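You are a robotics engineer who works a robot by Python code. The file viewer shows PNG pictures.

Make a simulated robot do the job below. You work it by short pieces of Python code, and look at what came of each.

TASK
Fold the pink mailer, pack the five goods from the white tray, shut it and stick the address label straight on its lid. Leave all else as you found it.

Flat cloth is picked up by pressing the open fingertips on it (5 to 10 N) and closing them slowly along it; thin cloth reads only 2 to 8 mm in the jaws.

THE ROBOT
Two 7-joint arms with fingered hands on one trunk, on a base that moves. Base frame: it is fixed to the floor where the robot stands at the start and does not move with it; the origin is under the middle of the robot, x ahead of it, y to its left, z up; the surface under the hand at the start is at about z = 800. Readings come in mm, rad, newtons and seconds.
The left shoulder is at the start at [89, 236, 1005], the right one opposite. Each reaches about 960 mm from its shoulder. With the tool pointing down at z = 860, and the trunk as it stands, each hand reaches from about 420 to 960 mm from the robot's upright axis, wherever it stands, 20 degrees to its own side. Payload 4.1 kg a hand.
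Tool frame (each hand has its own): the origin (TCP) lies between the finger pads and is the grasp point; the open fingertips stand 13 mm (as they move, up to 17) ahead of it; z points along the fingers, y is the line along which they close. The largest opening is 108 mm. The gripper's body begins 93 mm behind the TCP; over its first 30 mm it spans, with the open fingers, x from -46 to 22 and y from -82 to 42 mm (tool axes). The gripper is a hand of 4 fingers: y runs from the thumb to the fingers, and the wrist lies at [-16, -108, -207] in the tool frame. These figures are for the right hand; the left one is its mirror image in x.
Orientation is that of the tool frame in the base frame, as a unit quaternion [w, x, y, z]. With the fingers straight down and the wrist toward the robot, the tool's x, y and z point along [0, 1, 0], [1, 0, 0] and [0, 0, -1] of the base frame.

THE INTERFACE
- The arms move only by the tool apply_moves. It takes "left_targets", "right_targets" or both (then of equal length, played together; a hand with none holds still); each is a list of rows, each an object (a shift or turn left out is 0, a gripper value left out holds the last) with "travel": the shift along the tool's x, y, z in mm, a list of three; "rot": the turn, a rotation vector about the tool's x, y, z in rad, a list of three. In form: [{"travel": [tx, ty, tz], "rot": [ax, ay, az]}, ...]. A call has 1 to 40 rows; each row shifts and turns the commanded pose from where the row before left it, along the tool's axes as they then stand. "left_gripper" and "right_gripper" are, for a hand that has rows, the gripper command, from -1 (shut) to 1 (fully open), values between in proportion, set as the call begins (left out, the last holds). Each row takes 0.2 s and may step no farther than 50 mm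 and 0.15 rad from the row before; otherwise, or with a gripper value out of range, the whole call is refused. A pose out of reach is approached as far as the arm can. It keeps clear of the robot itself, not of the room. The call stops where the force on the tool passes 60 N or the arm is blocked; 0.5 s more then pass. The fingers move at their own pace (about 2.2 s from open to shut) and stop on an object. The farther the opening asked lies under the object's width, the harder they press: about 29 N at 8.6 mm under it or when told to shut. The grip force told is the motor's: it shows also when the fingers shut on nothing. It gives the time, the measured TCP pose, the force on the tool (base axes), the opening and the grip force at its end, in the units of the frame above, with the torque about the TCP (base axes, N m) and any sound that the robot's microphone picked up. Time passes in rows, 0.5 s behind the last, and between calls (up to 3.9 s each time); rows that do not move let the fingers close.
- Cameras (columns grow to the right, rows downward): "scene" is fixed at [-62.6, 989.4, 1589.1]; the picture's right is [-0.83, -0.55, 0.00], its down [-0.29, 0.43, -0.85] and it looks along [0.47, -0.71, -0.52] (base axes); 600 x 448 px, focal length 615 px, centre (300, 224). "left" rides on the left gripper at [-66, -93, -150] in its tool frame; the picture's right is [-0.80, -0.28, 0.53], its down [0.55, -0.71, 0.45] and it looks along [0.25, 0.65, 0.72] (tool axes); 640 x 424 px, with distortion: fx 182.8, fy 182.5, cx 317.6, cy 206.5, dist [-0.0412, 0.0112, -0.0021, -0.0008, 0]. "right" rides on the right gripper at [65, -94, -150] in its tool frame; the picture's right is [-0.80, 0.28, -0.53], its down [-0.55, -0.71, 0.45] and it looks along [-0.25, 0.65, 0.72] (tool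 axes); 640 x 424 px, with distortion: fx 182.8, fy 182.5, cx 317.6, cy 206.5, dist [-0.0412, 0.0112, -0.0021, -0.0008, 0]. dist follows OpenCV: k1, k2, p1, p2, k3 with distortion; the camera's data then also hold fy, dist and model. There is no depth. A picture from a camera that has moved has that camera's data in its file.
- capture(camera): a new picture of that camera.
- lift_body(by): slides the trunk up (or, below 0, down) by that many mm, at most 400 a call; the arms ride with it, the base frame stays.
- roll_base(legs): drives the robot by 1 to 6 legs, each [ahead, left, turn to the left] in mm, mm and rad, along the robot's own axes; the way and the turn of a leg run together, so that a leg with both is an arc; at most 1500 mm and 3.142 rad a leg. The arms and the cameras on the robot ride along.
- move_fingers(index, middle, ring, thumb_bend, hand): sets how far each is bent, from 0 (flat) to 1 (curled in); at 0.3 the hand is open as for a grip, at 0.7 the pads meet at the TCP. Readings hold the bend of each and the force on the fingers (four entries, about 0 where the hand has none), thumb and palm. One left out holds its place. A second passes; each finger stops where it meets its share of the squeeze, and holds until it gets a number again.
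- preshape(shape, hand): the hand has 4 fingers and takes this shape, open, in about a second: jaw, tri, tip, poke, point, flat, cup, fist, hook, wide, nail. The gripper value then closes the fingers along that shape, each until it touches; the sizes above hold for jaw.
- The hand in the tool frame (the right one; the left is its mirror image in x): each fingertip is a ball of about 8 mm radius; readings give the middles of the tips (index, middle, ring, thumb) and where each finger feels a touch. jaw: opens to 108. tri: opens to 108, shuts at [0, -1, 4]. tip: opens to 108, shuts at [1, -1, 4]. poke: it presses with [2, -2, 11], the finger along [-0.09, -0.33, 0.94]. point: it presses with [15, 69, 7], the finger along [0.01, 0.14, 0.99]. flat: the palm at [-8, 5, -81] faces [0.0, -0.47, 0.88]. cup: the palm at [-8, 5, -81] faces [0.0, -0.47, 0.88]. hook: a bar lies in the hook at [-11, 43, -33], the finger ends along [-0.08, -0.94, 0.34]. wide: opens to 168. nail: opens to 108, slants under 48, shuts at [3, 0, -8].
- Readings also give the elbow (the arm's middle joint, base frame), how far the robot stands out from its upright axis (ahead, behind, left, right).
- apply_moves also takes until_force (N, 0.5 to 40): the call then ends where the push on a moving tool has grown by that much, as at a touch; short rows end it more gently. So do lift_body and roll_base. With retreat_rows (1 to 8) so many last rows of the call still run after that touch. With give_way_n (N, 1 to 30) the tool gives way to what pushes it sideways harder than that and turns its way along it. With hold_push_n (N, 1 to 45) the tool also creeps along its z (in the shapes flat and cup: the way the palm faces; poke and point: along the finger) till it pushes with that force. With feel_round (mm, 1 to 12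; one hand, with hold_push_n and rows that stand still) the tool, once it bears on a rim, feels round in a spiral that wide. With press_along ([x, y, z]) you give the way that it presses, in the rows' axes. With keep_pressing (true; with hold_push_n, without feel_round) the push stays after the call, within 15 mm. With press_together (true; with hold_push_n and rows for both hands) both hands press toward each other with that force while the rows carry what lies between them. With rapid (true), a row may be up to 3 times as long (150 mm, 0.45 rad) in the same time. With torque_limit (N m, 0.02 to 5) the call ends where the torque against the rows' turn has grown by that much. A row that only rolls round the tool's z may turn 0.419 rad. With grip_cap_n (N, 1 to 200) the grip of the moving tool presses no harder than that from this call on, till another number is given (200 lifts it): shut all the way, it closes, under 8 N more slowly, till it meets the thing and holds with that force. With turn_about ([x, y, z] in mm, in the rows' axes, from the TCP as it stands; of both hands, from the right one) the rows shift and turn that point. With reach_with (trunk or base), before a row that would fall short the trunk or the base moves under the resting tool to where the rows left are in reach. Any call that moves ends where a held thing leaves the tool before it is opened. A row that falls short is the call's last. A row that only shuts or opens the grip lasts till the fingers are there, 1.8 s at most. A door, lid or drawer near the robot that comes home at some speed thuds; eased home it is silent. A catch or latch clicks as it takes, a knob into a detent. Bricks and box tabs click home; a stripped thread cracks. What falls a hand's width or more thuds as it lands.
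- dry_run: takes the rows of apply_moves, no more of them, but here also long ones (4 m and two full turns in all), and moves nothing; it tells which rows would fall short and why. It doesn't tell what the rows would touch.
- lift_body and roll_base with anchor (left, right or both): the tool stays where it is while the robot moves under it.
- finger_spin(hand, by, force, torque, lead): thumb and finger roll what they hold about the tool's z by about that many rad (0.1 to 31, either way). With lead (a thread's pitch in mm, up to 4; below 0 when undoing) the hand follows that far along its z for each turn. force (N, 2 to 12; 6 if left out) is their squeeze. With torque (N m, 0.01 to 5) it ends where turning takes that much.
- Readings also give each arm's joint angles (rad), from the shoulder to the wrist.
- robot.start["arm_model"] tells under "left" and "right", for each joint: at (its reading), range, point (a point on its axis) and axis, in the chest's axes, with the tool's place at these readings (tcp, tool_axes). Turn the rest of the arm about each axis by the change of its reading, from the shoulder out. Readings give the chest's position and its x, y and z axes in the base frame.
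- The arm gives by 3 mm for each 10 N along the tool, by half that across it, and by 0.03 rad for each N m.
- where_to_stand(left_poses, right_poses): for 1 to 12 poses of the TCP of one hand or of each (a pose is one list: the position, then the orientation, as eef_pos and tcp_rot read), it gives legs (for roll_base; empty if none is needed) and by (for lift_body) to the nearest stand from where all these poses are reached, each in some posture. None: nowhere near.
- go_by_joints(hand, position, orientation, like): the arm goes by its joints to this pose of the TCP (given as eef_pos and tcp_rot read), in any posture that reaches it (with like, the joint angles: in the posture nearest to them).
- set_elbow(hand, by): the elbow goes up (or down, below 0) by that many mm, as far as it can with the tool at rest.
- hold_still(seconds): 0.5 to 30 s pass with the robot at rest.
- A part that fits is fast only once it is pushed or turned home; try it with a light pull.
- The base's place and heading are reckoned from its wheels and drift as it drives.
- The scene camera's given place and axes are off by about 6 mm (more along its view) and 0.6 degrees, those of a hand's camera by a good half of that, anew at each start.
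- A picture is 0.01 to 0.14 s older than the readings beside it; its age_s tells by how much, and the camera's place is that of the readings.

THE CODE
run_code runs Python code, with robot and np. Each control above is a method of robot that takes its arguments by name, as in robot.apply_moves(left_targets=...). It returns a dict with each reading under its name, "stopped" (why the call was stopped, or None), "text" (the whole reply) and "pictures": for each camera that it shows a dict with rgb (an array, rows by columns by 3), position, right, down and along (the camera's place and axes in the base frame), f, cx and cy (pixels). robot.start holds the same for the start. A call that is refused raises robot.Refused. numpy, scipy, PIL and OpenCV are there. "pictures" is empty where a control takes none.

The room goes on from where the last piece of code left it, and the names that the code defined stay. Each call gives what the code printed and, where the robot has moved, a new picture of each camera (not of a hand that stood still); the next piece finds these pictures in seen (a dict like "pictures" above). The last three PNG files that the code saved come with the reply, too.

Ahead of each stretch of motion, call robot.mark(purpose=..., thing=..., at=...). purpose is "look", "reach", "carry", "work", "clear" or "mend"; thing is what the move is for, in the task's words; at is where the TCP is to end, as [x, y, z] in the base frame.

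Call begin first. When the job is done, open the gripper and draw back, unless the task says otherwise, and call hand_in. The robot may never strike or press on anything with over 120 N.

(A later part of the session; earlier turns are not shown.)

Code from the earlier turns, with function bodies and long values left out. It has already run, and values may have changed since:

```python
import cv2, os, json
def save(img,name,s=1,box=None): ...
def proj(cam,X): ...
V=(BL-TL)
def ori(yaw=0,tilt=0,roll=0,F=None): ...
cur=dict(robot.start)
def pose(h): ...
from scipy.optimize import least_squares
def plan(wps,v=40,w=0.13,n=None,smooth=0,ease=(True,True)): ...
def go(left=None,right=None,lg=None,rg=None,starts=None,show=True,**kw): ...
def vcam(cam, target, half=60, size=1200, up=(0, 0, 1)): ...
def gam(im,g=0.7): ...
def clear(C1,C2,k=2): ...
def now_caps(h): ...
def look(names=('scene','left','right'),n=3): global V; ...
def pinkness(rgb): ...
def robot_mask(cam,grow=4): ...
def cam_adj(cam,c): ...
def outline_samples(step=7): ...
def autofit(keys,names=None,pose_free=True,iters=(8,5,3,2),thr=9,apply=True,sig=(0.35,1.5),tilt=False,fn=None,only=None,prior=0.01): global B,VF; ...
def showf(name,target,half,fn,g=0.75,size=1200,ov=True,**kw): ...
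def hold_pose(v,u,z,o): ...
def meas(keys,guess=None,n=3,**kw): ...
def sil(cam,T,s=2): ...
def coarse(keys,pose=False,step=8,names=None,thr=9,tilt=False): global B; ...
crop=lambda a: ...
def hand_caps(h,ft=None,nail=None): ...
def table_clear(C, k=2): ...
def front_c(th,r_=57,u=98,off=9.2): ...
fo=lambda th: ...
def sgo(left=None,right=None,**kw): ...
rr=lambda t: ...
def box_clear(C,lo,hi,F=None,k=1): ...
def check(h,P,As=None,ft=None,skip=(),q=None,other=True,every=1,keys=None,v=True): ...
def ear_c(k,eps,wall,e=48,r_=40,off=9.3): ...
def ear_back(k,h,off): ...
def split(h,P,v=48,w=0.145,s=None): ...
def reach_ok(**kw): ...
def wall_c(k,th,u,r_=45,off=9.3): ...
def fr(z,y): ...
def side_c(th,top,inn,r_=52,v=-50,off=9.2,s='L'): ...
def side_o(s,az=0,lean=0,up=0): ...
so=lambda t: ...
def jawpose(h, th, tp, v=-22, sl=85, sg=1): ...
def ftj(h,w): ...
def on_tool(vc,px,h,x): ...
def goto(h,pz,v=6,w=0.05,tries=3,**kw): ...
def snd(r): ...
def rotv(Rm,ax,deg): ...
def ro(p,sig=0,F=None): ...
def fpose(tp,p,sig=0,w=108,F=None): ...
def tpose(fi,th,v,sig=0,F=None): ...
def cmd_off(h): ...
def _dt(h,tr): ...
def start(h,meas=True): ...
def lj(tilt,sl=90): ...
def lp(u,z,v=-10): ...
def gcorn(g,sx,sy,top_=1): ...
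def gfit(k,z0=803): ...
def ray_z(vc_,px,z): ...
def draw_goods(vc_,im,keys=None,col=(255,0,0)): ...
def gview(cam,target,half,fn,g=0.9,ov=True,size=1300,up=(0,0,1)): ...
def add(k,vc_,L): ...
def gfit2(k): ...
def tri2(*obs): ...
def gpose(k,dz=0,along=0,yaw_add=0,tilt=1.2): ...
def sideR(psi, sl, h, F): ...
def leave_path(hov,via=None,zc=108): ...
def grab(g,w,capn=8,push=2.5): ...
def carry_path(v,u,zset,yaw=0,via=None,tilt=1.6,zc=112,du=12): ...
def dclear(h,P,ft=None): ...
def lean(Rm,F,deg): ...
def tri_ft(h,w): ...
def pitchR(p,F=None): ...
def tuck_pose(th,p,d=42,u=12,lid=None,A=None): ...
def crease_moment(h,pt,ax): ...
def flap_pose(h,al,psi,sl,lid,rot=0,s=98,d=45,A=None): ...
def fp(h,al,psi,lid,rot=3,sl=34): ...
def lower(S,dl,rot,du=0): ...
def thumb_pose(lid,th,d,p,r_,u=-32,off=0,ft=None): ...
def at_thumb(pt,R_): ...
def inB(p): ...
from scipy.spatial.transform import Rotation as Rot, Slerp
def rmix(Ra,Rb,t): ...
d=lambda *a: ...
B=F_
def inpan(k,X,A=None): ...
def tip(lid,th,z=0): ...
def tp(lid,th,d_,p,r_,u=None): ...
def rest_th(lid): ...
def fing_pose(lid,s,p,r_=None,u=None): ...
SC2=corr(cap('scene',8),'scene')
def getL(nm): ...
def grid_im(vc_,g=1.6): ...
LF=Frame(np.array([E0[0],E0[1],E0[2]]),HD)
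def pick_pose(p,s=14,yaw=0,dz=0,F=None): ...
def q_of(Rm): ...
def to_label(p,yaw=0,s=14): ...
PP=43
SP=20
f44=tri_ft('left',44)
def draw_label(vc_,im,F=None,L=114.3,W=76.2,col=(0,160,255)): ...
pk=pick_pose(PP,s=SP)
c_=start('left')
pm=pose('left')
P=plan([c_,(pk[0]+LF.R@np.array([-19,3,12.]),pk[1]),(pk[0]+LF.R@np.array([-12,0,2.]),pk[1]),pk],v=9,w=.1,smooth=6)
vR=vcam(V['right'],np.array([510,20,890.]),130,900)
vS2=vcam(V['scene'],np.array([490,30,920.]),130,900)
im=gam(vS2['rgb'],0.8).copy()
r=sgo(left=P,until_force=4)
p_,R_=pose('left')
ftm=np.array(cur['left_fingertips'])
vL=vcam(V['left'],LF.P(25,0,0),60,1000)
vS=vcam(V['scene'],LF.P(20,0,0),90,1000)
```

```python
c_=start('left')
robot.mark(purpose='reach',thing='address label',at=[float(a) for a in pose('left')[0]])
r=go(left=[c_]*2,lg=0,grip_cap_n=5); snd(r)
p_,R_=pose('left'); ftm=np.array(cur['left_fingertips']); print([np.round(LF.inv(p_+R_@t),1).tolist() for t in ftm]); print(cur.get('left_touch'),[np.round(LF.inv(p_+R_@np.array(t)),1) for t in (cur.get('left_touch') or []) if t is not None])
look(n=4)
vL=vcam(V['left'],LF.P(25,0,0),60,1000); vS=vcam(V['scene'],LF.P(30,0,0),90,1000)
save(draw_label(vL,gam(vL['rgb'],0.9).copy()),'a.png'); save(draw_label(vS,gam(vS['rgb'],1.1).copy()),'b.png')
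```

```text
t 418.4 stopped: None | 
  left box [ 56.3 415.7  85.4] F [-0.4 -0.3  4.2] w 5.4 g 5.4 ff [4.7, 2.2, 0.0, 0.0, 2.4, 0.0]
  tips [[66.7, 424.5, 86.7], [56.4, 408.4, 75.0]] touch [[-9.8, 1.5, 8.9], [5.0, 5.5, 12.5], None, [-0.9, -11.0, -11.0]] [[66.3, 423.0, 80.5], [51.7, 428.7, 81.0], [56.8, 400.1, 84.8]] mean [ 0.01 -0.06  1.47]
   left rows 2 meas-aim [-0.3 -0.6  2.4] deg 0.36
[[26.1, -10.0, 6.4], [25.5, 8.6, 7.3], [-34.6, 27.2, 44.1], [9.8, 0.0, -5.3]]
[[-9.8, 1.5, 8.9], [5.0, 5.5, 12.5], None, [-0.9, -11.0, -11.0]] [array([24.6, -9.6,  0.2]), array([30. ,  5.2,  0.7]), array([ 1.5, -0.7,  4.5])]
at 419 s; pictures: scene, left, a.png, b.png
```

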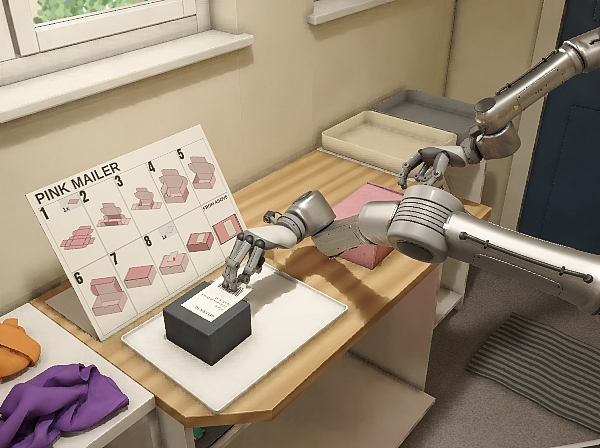

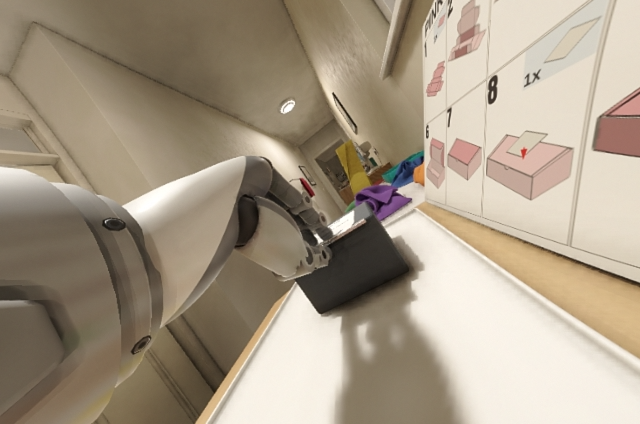

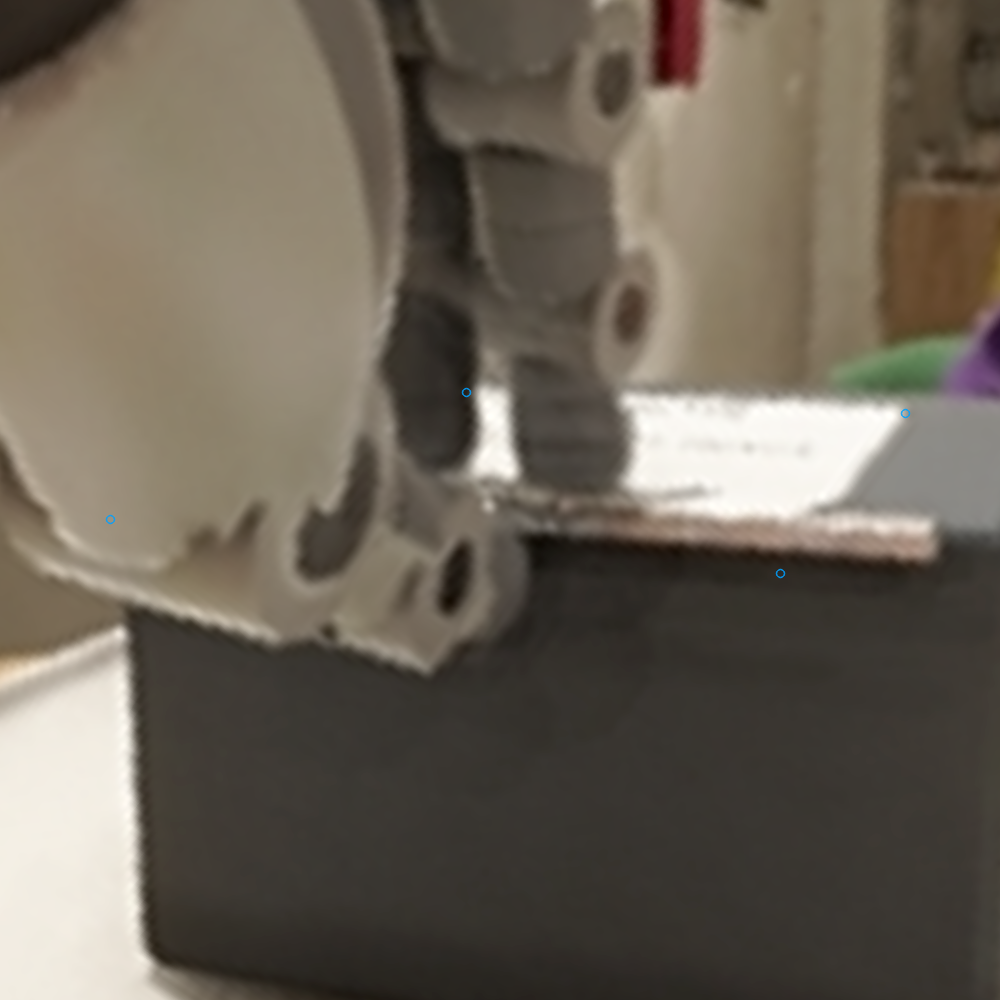

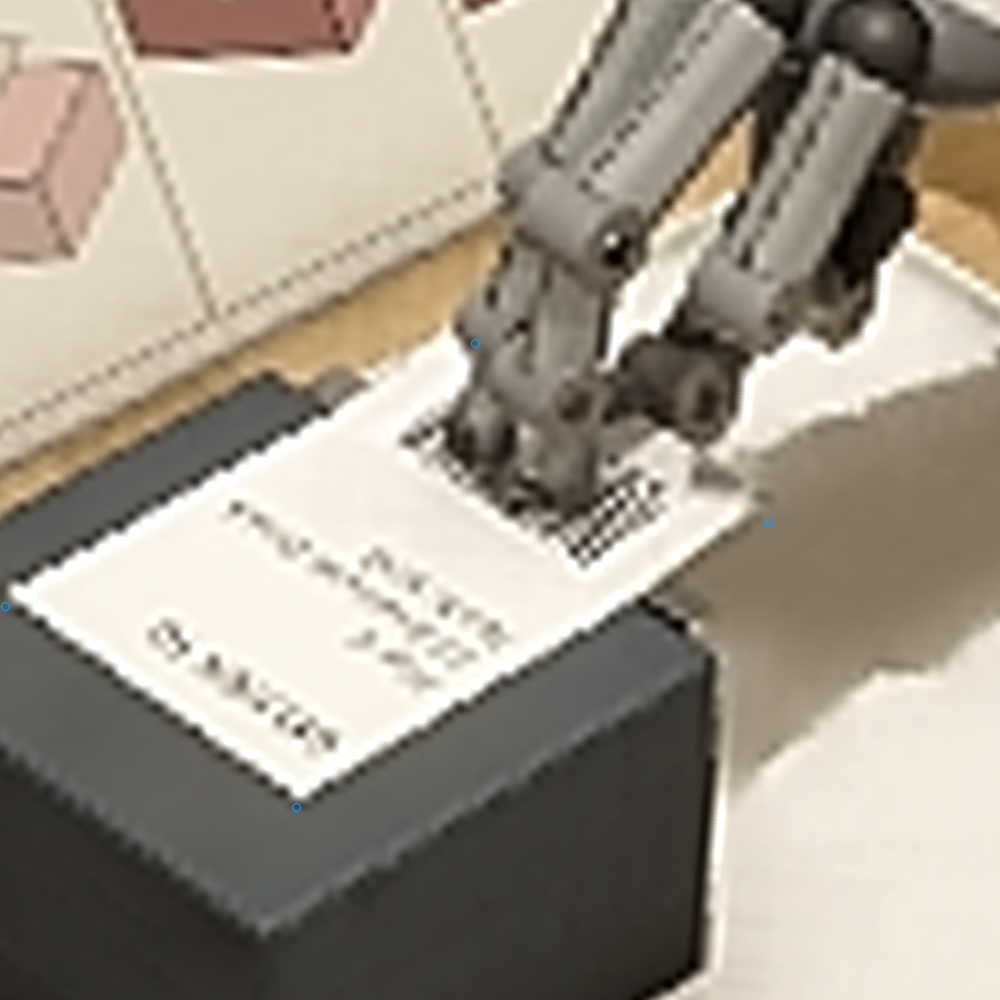

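```python
c_=start('left')
P=[(c_[0]+LF.R@np.array([-0.3*z_,0,z_]),c_[1]) for z_ in (3,7,11,15,20,25,30)]
robot.mark(purpose='work',thing='address label (peel it off)',at=[float(a) for a in P[-1][0]])
r=go(left=P,until_force=9); snd(r); print(r['stopped'])
p_,R_=pose('left'); ftm=np.array(cur['left_fingertips']); print(ftm,[np.round(LF.inv(p_+R_@t),1).tolist() for t in ftm]); print(cur.get('left_touch'),[np.round(LF.inv(p_+R_@np.array(t)),1) for t in (cur.get('left_touch') or []) if t is not None])
look(n=4)
vL=vcam(V['left'],LF.P(35,0,10),70,1000); vS=vcam(V['scene'],LF.P(40,0,10),100,1000)
save(draw_label(vL,gam(vL['rgb'],0.9).copy()),'a.png'); save(draw_label(vS,gam(vS['rgb'],1.1).copy()),'b.png')
```

```text
t 420.5 stopped: None | 
  left box [ 57.4 406.3 112.9] F [-0.  -1.  -0.5] w 0.9 g 5.1 ff [1.8, 0.8, 0.1, 0.1, 3.4, 0.1]
  tips [[66.6, 409.5, 110.7], [58.7, 401.8, 102.9]] touch [[-9.3, -4.3, 4.2], [10.7, -3.2, 2.3], None, [-0.4, -4.9, 3.1]] [[66.7, 406.2, 106.9], [46.7, 406.1, 109.0], [57.8, 405.3, 107.2]] mean [0. 0. 0.]
   left rows 7 meas-aim [ 0.9 -0.2 -0.5] deg 0.22
None
[[ -9.1   0.7   4. ]
 [  9.5   4.1   3.2]
 [ 28.2  -6.  -69. ]
 [ -1.4 -10.4   3.5]] [[11.1, -10.2, 30.4], [12.9, 8.4, 33.4], [-46.9, 27.2, 75.1], [3.2, -2.5, 22.6]]
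[[-9.3, -4.3, 4.2], [10.7, -3.2, 2.3], None, [-0.4, -4.9, 3.1]] [array([  7.9, -10.4,  26.6]), array([ 7.3,  9.6, 28.7]), array([ 6.7, -1.5, 26.9])]
at 421 s; pictures: scene, left, a.png, b.png
```

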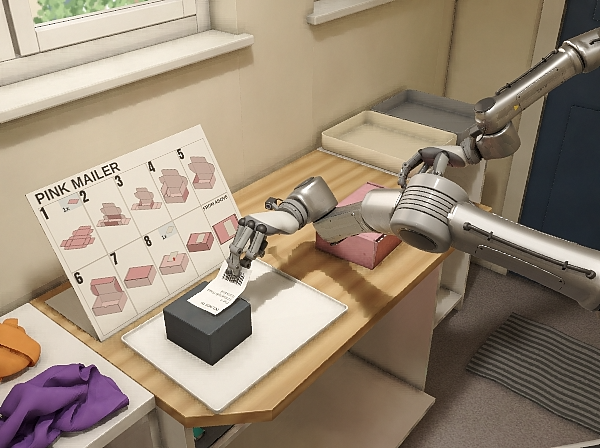

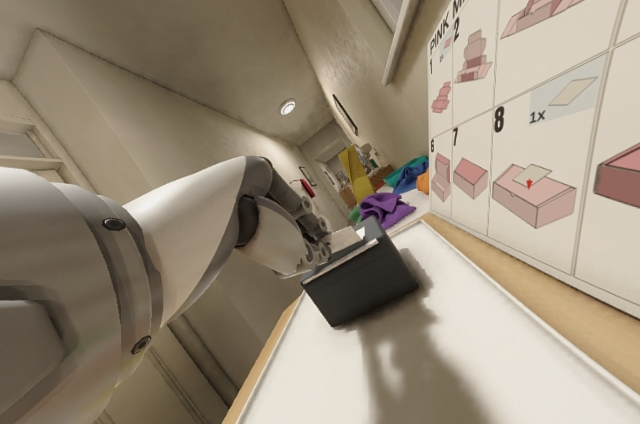

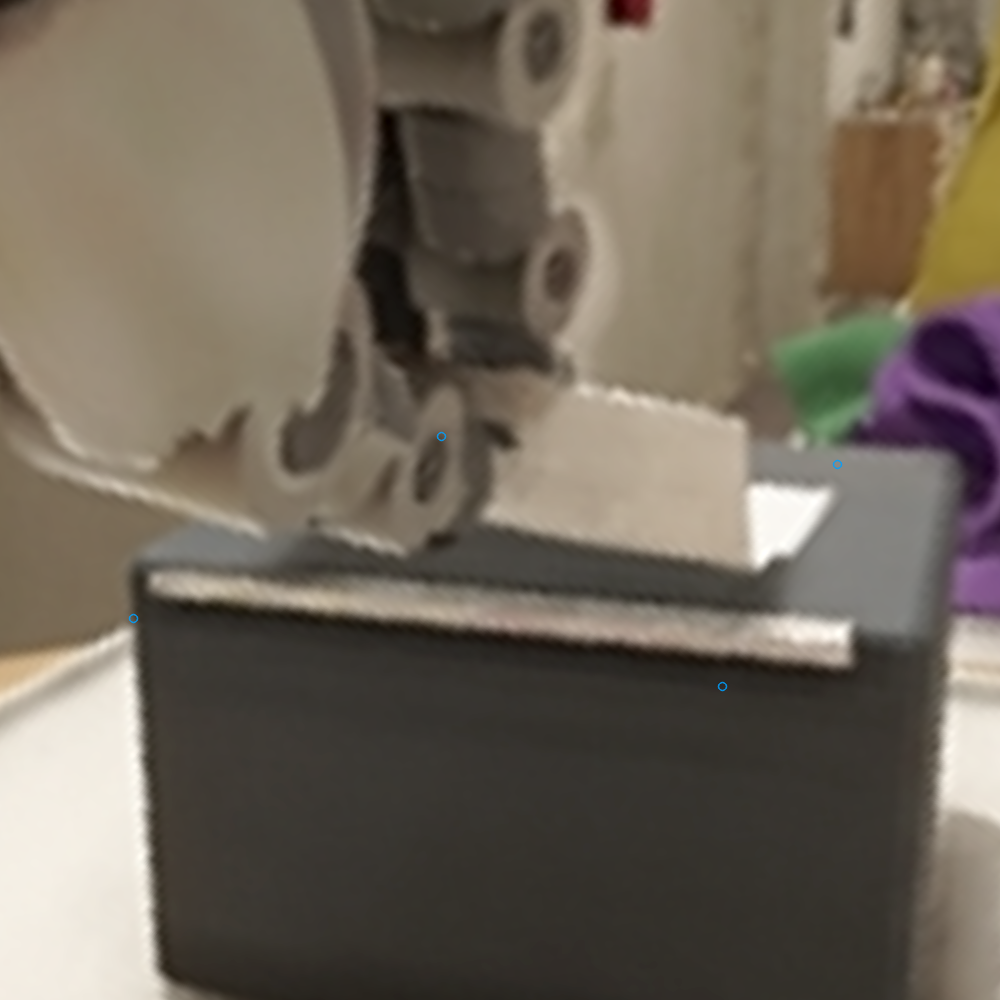

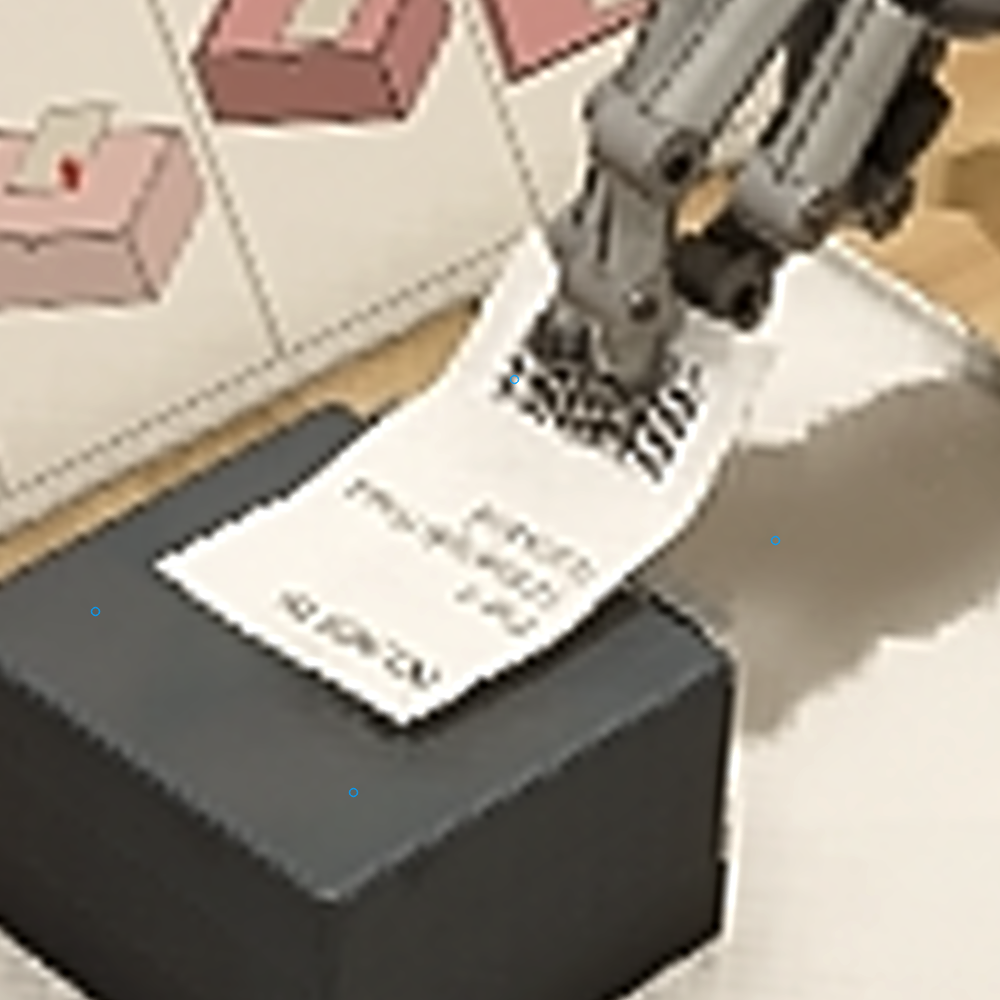

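```python
im=SC2['rgb']; crop=cv2.resize(np.ascontiguousarray(im[208:250,207:249]),None,fx=24,fy=24,interpolation=cv2.INTER_CUBIC); save(crop,'a.png')
print(vR['position'])
Xc=ray_z(vR,(762,352),860); 
vv=vcam(dict(vR),Xc,1,10) if False else None
crop=cv2.resize(np.ascontiguousarray(vR['rgb'][262:442,672:852]),None,fx=5.6,fy=5.6,interpolation=cv2.INTER_CUBIC); save(crop,'b.png')
```

```text
[ 318.35675794 -294.57818763 1042.00862714]
at 421 s; pictures: a.png, b.png
```

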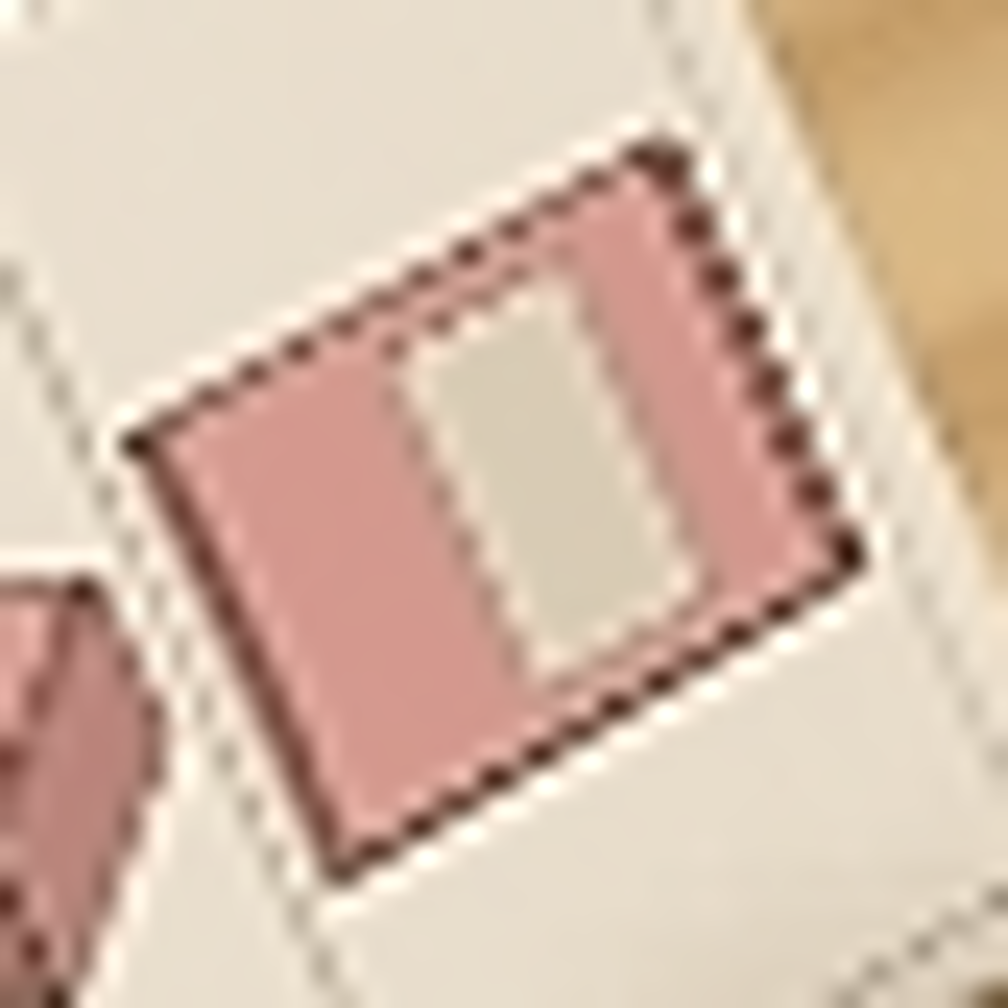

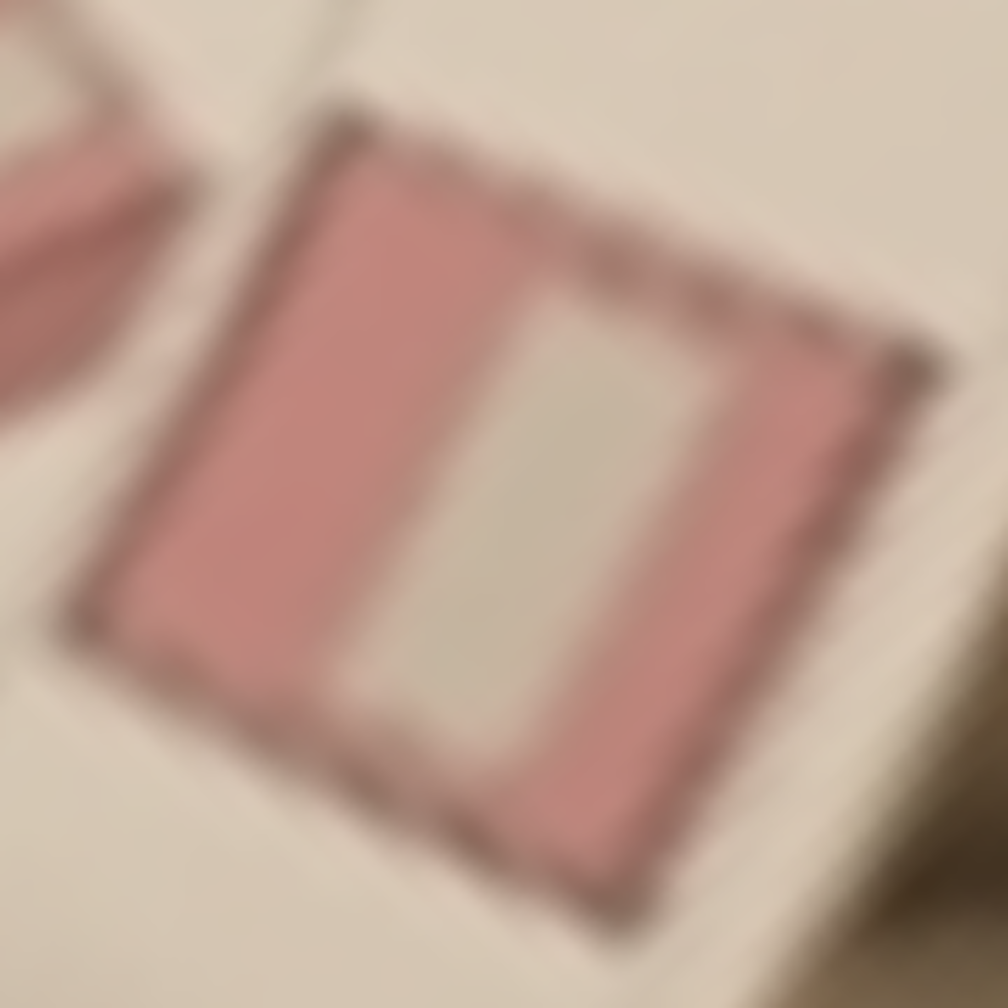

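```python
boxc=np.float32([[75,117],[75,-117],[-75,-117],[-75,117]])
for bx,lb in (([(128,440),(672,138),(862,565),(335,880)],[(385,352),(560,255),(712,590),(538,690)]),([(335,105),(945,365),(630,938),(62,632)],[(535,272),(742,365),(505,805),(318,690)])):
    H=cv2.getPerspectiveTransform(np.float32(bx),boxc); o=cv2.perspectiveTransform(np.float32([lb]),H)[0]; print(np.round(o,1).tolist(),'centre',o.mean(0).round(1))
UC=-20; 
def place_pose(v,z,p,u=UC,yaw=0,roll=0):
    Rm=ori(yaw,90-p,roll); return (B.P(v,u,z)-Rm@np.array([0,-4.5,3.]),Rm)
c_=start('left'); pL,RL=pose('left')
hov=place_pose(-30,73+100,30)
up=(c_[0]+LF.R@np.array([-14,0,72.]),rmix(RL,hov[1],.04))
midp=(np.array([490,70,1000.]),rmix(RL,hov[1],.5))
P=plan([c_,up,midp,hov],v=36,w=.12,smooth=30); print(len(P))
ftm=np.array(cur['left_fingertips'])
check('left',P+[place_pose(-33,73+28,30)],ft=ftm)
print(reach_ok(left=P+plan([hov,place_pose(-33,73+28,30)])))
```

```text
[[60.20000076293945, 17.5], [59.900001525878906, -58.5], [-57.0, -58.79999923706055], [-56.099998474121094, 18.200000762939453]] centre [  1.7 -20.4]
[[57.0, 21.299999237060547], [56.599998474121094, -58.099998474121094], [-61.099998474121094, -58.400001525878906], [-57.5, 19.799999237060547]] centre [ -1.3 -18.9]
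16
0 e0 m0.14 [ 1.1  1.2 -1.9  2.3] [(40, 'wrist2', 'outL'), (40, 'wrist2', 'topL'), (44, 'wrist2', 'eFL')] [(60, 'cam', 'card')] [(252, 'wrist2', 'th3')]
1 e0 m0.14 [ 1.2  1.2 -1.9  2.2] [(55, 'wrist2', 'outL'), (55, 'wrist2', 'topL'), (58, 'wrist2', 'eFL')] [(66, 'cam', 'card')] [(251, 'wrist2', 'th3')]
2 e0 m0.15 [ 1.3  1.1 -1.9  2.3] [(72, 'wrist2', 'outL'), (72, 'wrist2', 'topL'), (74, 'wrist2', 'eFL')] [(85, 'cam', 'card')] [(243, 'wrist2', 'th3')]
3 e0 m0.15 [ 1.5  1.1 -1.9  2.3] [(73, 'wrist2', 'outL'), (74, 'wrist2', 'front'), (74, 'wrist2', 'topL')] [(120, 'cam', 'card')] [(229, 'wrist2', 'th3')]
4 e0 m0.16 [ 1.6  1.  -1.8  2.4] [(79, 'wrist2', 'front'), (80, 'wrist2', 'outL'), (81, 'wrist2', 'eFL')] [(142, 'idx2', 'card')] [(220, 'wrist2', 'th3')]
5 e0 m0.16 [ 1.7  1.  -1.8  2.4] [(91, 'wrist2', 'front'), (93, 'wrist2', 'eFL'), (94, 'wrist2', 'outL')] [(148, 'idx2', 'card')] [(202, 'wrist2', 'cam')]
6 e0 m0.17 [ 1.8  0.9 -1.8  2.5] [(107, 'wrist2', 'front'), (109, 'wrist2', 'eFL'), (110, 'wrist2', 'outL')] [(147, 'wrist2', 'table')] [(180, 'wrist2', 'cam')]
7 e0 m0.17 [ 1.9  0.8 -1.8  2.5] [(122, 'flange', 'front'), (122, 'flange', 'outL'), (122, 'wrist2', 'front')] [(148, 'wrist2', 'table')] [(164, 'wrist2', 'cam')]
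8 e0 m0.17 [ 2.   0.7 -1.8  2.5] [(117, 'th2', 'outL'), (117, 'th2', 'topL'), (117, 'th3', 'outL')] [(148, 'wrist2', 'table')] [(153, 'wrist2', 'cam')]
9 e0 m0.17 [ 2.   0.6 -1.8  2.5] [(103, 'th3', 'outL'), (103, 'th3', 'topL'), (105, 'th3', 'inL')] [(145, 'wrist2', 'table')] [(135, 'cam', 'cam')]
10 e0 m0.17 [ 2.   0.5 -1.8  2.4] [(96, 'th3', 'inL'), (96, 'th3', 'outL'), (96, 'th3', 'topL')] [(141, 'wrist2', 'table')] [(114, 'cam', 'cam')]
11 e0 m0.19 [ 2.   0.4 -1.8  2.4] [(96, 'th3', 'lid'), (98, 'th3', 'inL'), (98, 'th3', 'topL')] [(136, 'wrist2', 'table')] [(100, 'cam', 'cam')]
12 e0 m0.21 [ 2.   0.2 -1.8  2.3] [(93, 'th3', 'lid'), (99, 'th2', 'lid'), (101, 'th2', 'front')] [(128, 'wrist2', 'table')] [(91, 'cam', 'cam')]
13 e0 m0.26 [ 2.   0.1 -1.7  2.2] [(90, 'th3', 'lid'), (95, 'th2', 'lid'), (96, 'th2', 'front')] [(120, 'wrist2', 'table')] [(86, 'cam', 'cam')]
14 e0 m0.31 [ 2.   0.  -1.7  2.1] [(88, 'th3', 'lid'), (93, 'th2', 'front'), (93, 'th2', 'lid')] [(114, 'wrist2', 'table')] [(86, 'cam', 'cam')]
15 e0 m0.33 [ 2.  -0.1 -1.7  2.1] [(87, 'th3', 'lid'), (91, 'th2', 'front'), (92, 'th2', 'lid')] [(109, 'wrist2', 'table')] [(86, 'cam', 'cam')]
16 e0 m0.30 [ 1.9 -0.2 -1.7  2. ] [(15, 'th3', 'lid'), (20, 'th2', 'lid'), (21, 'th2', 'tuck')] [(62, 'wrist2', 'table')] [(80, 'th2', 'th3')]
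True
at 421 s; pictures: scene
```

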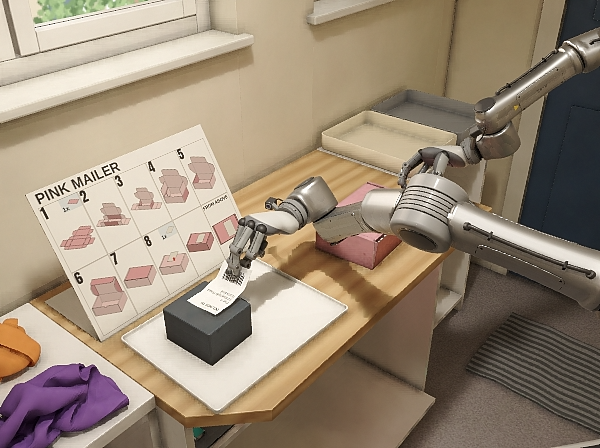

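```python
P1=plan([c_,up,((up[0]*0.8+midp[0]*0.2)+np.array([0,0,8.]),rmix(RL,hov[1],.14))],v=30,w=.12,smooth=25); print(len(P1))
robot.mark(purpose='carry',thing='address label',at=[float(a) for a in place_pose(-33,73+28,30)[0]])
r=sgo(left=P1); snd(r)
p_,R_=pose('left'); print(cur['left_fingertips'],cur.get('left_touch'))
look(n=4)
tg=p_+R_@np.array([0,-15,35.])
vL=vcam(V['left'],tg,90,900); vS=vcam(V['scene'],tg,110,900); vR=vcam(V['right'],tg,110,900)
save(gam(vL['rgb'],0.9),'a.png'); save(gam(vS['rgb'],1.1),'b.png'); save(gam(vR['rgb'],0.9),'c.png')
```

```text
4
t 421.9 stopped: None | 
  left box [ 47.9 354.5 196.2] F [-0.6  0.7  0.3] w 0.2 g 4.9 ff [1.7, 1.3, 0.1, 0.0, 3.4, 0.0]
  tips [[57.6, 355.7, 194.3], [47.7, 348.0, 186.0]] touch [[-9.1, -5.0, 2.3], [10.1, -3.9, 3.0], None, [-1.1, -5.2, 3.2]] [[56.5, 350.8, 191.1], [38.1, 356.7, 191.1], [48.8, 353.2, 190.2]] mean [0. 0. 0.]
   left rows 4 meas-aim [1.6 0.5 0.1] deg 0.24
[[-9.1, 0.7, 4.0], [8.9, 3.1, 3.0], [28.2, -6.0, -69.0], [-1.2, -11.9, 2.0]] [[-9.1, -5.0, 2.3], [10.1, -3.9, 3.0], None, [-1.1, -5.2, 3.2]]
at 422 s; pictures: scene, left, a.png, b.png, c.png
```

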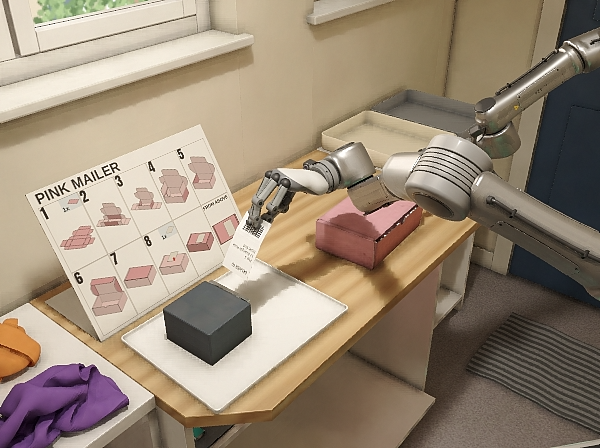

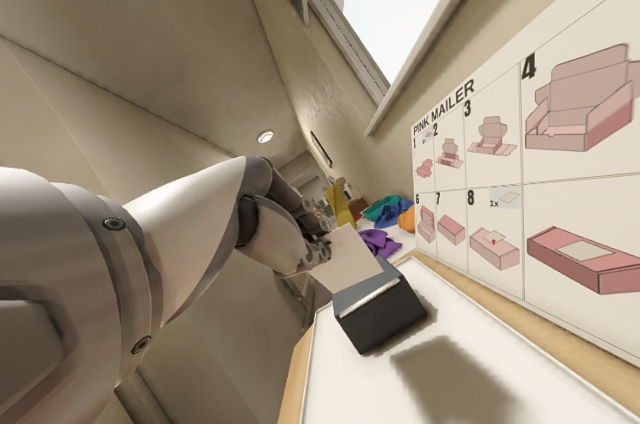

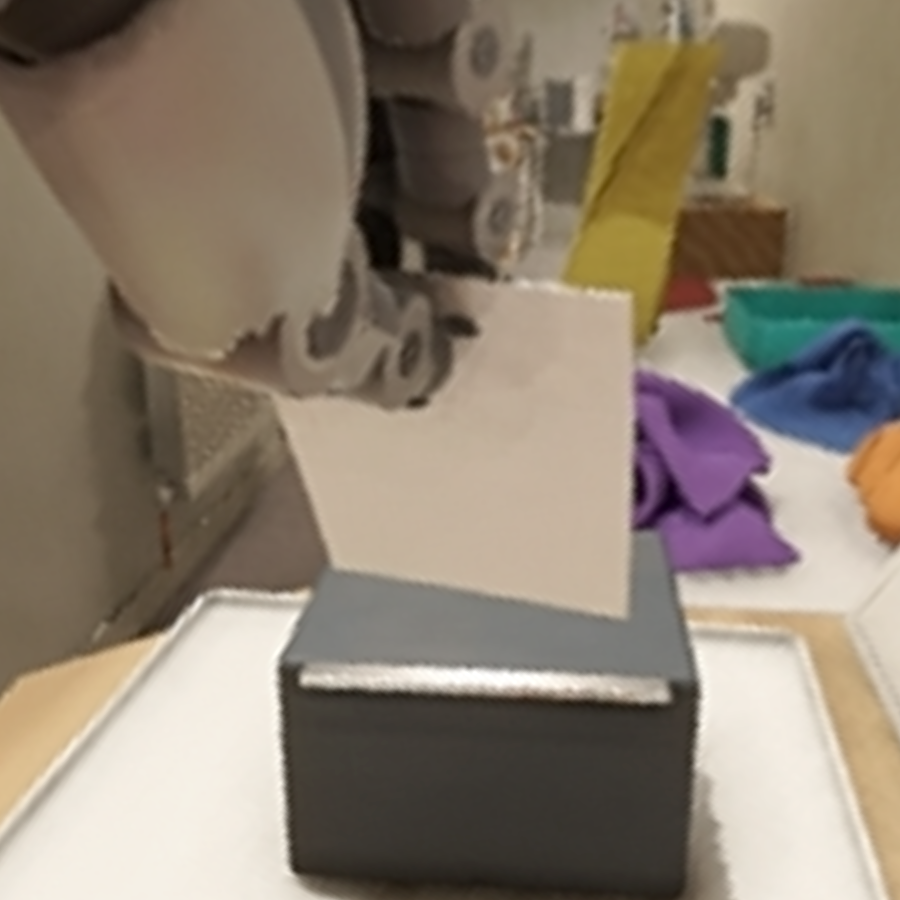

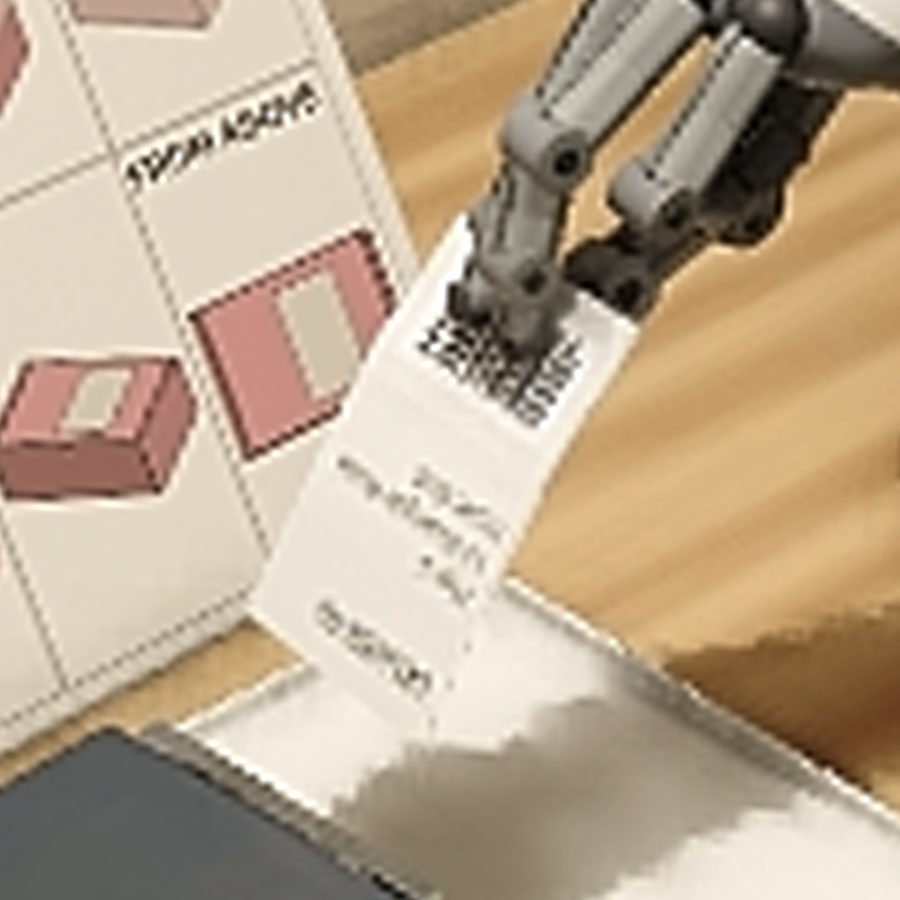

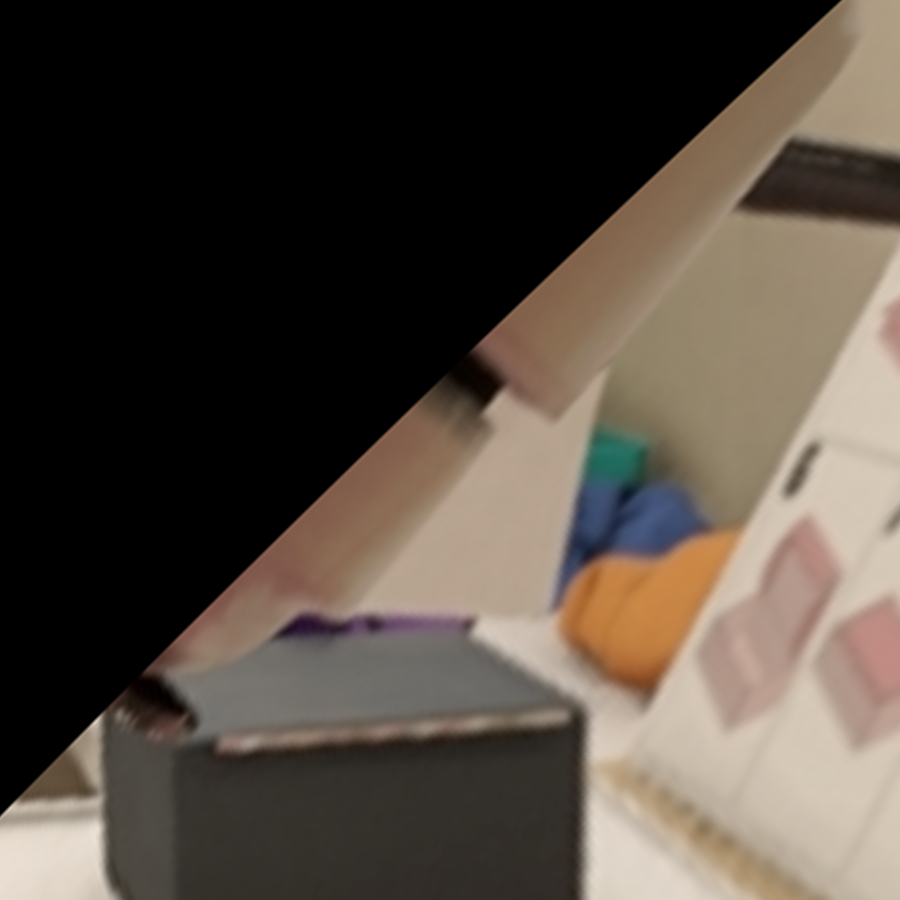

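```python
LW,LL=76.2,114.3
def lab_pts(x,s,w):
    # label in tool frame: origin at near end centre; s along, w across (tool +x); bend k (deg over the free part) toward -y
    Rm=Rot.from_rotvec(np.radians(x[3:6])).as_matrix(); k=np.radians(x[6])/(LL-28.6); o=[]
    for s_,w_ in zip(s,w):
        t=max(s_-28.6,0); a=k*t
        zz=min(s_,28.6)+(np.sin(a)/k if abs(k)>1e-9 else t); yy=-((1-np.cos(a))/k if abs(k)>1e-9 else 0)
        o.append(x[:3]+Rm@np.array([w_,yy,zz]))
    return np.array(o)
def fit_label(obs,pz,x0=None,touch=None):
    def res(x):
        o=[]
        for vc_,(s_,w_),px in obs:
            X=pz[0]+pz[1]@lab_pts(x,[s_],[w_])[0]; o+=list((proj(vc_,X)-px)*np.linalg.norm(vc_['position']-X)/vc_['f']*(0.6 if np.linalg.norm(vc_['position']-X)>500 else 1))
        n=Rot.from_rotvec(np.radians(x[3:6])).as_matrix()[:,1]
        for t in touch or []: o.append(0.7*(np.array(t)-x[:3])@n)
        o.append(x[6]*0.03); return np.array(o)
    s=least_squares(res,np.array([0,-4,-17,0,0,0,1.]) if x0 is None else x0); return s.x,np.round(s.fun,1)
hw=LW/2
obs=[(vL,(LL,-hw),(627,620)),(vL,(LL,hw),(335,570)),(vL,(0,-hw),(631,293)),(vS,(LL,-hw),(248,607)),(vS,(LL,hw),(432,728)),(vS,(0,hw),(640,322)),(vR,(LL,-hw),(550,612))]
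XL,rs=fit_label(obs,(p_,R_),touch=[t for t in cur['left_touch'] if t is not None]); print(np.round(XL,1),rs)
print(np.round(lab_pts(XL,[0,0,LL,LL],[-hw,hw,-hw,hw]),1))
ims=[]
for vc_ in (vL,vS):
    im=gam(vc_['rgb'],1.0).copy(); ss=np.linspace(0,LL,9); Xo=lab_pts(XL,np.r_[ss,ss[::-1]],np.r_[[-hw]*9,[hw]*9])@R_.T+p_
    cv2.polylines(im,[proj(vc_,Xo).astype(np.int32)],True,(0,200,255),1,cv2.LINE_AA); ims.append(im)
save(np.hstack(ims),'a.png')
```

```text
[ -2.4  -4.9 -15.2  -0.5   4.3   1.9  32.2] [ 0.6 -0.2 -1.  -1.   0.8 -0.4  0.7 -0.1 -0.6  1.6  1.2  0.6  1.2  1.
 -0.   0.3 -0.4  1. ]
[[-40.4  -6.1 -12.3]
 [ 35.5  -3.6 -18. ]
 [-31.5 -28.4  97.4]
 [ 44.5 -25.8  91.8]]
at 422 s; pictures: a.png
```

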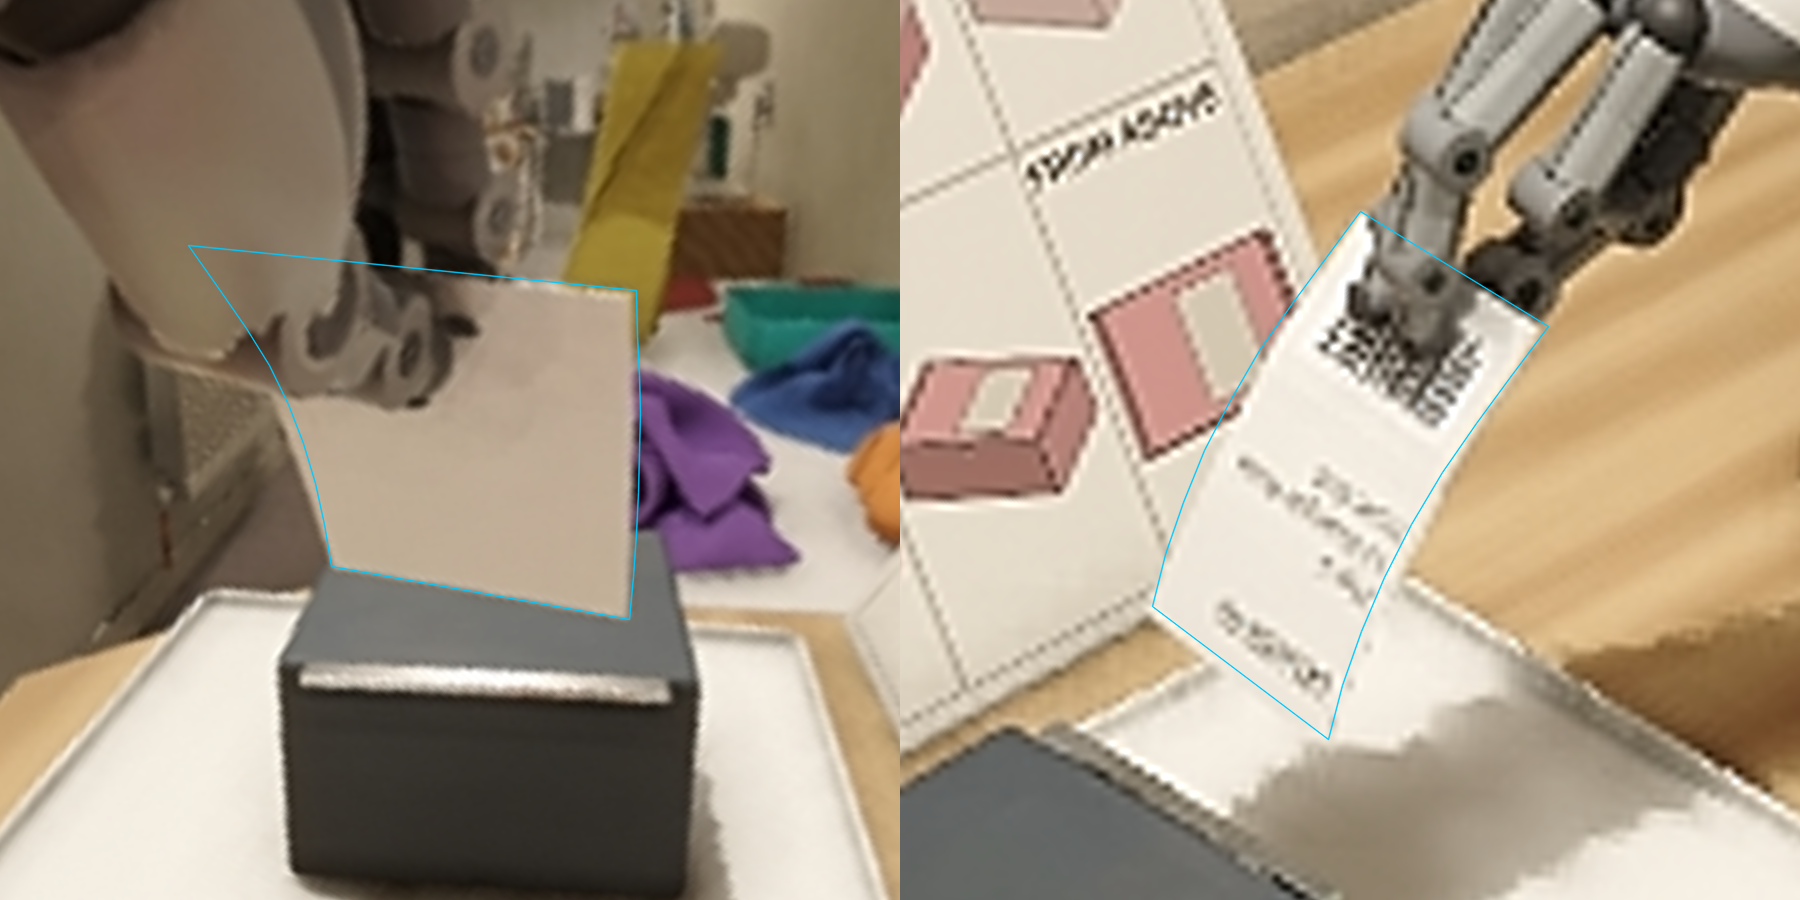

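```python
Rlab=Rot.from_rotvec(np.radians([0,XL[4],XL[5]])).as_matrix()
PIN=XL[:3]+Rlab@np.array([0,0,18.])     # label centre line at the pinch, tool frame
def lab_pose(v,z,p,u=UC,yaw=0,roll=0):
    Rm=ori(yaw,90-p,roll)@Rlab.T; return (B.P(v,u,z)-Rm@PIN,Rm)
PLAB=26
hov=lab_pose(58-74,73+15+62,PLAB)
c_=start('left'); pL,RL=pose('left')
P=plan([c_,(np.array([485,60,990.]),rmix(RL,hov[1],.45)),(hov[0]+d(0,25,18),rmix(RL,hov[1],.9)),hov],v=36,w=.12,smooth=30); print(len(P))
ftm=np.array(cur['left_fingertips'])
check('left',P+[lab_pose(-33,73+28,PLAB)],ft=ftm,every=2)
for pz in P: print(inB(pz[0]+pz[1]@np.array([6.5,-29,94.])),end=' ')
robot.mark(purpose='carry',thing='address label',at=[float(a) for a in lab_pose(-33,73+28,PLAB)[0]])
r=sgo(left=P); snd(r)
p_,R_=pose('left'); print(cur['left_fingertips'],cur.get('left_touch'),np.round(cur['left_joint angles'],2))
look(n=5)
tg=B.P(10,-15,95)
vL=vcam(V['left'],tg,110,1000); vS=vcam(V['scene'],tg,160,1000); vR=vcam(V['right'],tg,130,1000)
save(gam(vL['rgb'],0.9),'a.png'); save(gam(vS['rgb'],1.1),'b.png'); save(gam(vR['rgb'],0.9),'c.png')
```

```text
14
0 e0 m0.15 [ 1.5  1.1 -1.9  2.3] [(79, 'wrist2', 'outL'), (79, 'wrist2', 'topL'), (80, 'wrist2', 'front')] [(124, 'cam', 'card')] [(232, 'wrist2', 'th3')]
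2 e0 m0.16 [ 1.7  1.  -1.8  2.4] [(88, 'wrist2', 'front'), (89, 'wrist2', 'eFL'), (90, 'wrist2', 'outL')] [(146, 'wrist2', 'table')] [(211, 'wrist2', 'cam')]
4 e0 m0.16 [ 1.9  0.8 -1.9  2.5] [(113, 'wrist2', 'front'), (115, 'flange', 'front'), (115, 'flange', 'outL')] [(139, 'wrist2', 'table')] [(174, 'wrist2', 'cam')]
6 e0 m0.15 [ 2.   0.6 -1.9  2.5] [(99, 'th2', 'outL'), (99, 'th2', 'topL'), (101, 'th2', 'eFL')] [(135, 'wrist2', 'table')] [(147, 'cam', 'th2')]
8 e0 m0.15 [ 2.   0.4 -1.9  2.5] [(87, 'th3', 'inL'), (87, 'th3', 'topL'), (88, 'th3', 'outL')] [(122, 'wrist2', 'table')] [(113, 'cam', 'cam')]
10 e0 m0.21 [ 2.   0.1 -1.8  2.3] [(82, 'th3', 'lid'), (83, 'th2', 'lid'), (88, 'th2', 'front')] [(100, 'wrist2', 'table')] [(94, 'cam', 'cam')]
12 e0 m0.35 [ 1.9 -0.2 -1.7  2.1] [(67, 'th2', 'lid'), (67, 'th3', 'lid'), (71, 'th2', 'tuck')] [(71, 'wrist2', 'table')] [(102, 'cam', 'cam')]
14 e0 m0.37 [ 1.9 -0.4 -1.6  2. ] [(14, 'th2', 'lid'), (14, 'th3', 'lid'), (15, 'th2', 'tuck')] [(47, 'wrist2', 'table')] [(82, 'th2', 'th3')]
[ 53.9 393.5 111.6] [ 53.4 370.1 111.5] [ 52.7 338.2 111.5] [ 51.8 305.4 111.5] [ 50.7 271.8 111.7] [ 49.9 237.  111.6] [ 50.6 200.3 110.8] [ 52.1 162.1 109.5] [ 53.4 123.1 108.1] [ 54.1  83.6 106.6] [ 54.3  44.7 104.1] [54.8  9.4 98. ] [ 55.3 -11.   91.5] [ 55.6 -20.   88.1] t 426.5 stopped: None | 
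  left box [-16.2 -17.4 155.8] F [ 0.1  0.2 -0.1] w 0.0 g 5.2 ff [2.0, 1.5, 0.0, 0.0, 3.8, 0.1]
  tips [[-12.9, -27.9, 155.7], [-18.6, -19.0, 144.6]] touch [[-9.3, -3.4, 4.0], [9.6, -3.4, 2.0], None, [-0.6, -4.7, 2.8]] [[-14.6, -27.1, 151.6], [-15.5, -8.1, 151.2], [-15.8, -18.4, 150.4]] mean [0. 0. 0.]
   left rows 14 meas-aim [0.1 1.2 0.3] deg 0.29
[[-10.3, 1.0, 3.8], [8.7, 2.1, 3.2], [28.2, -6.0, -69.0], [-1.0, -11.1, 2.9]] [[-9.3, -3.4, 4.0], [9.6, -3.4, 2.0], None, [-0.6, -4.7, 2.8]] [ 1.9   0.58 -2.11  1.98 -0.05 -1.66  2.46]
at 427 s; pictures: scene, left, a.png, b.png, c.png
```

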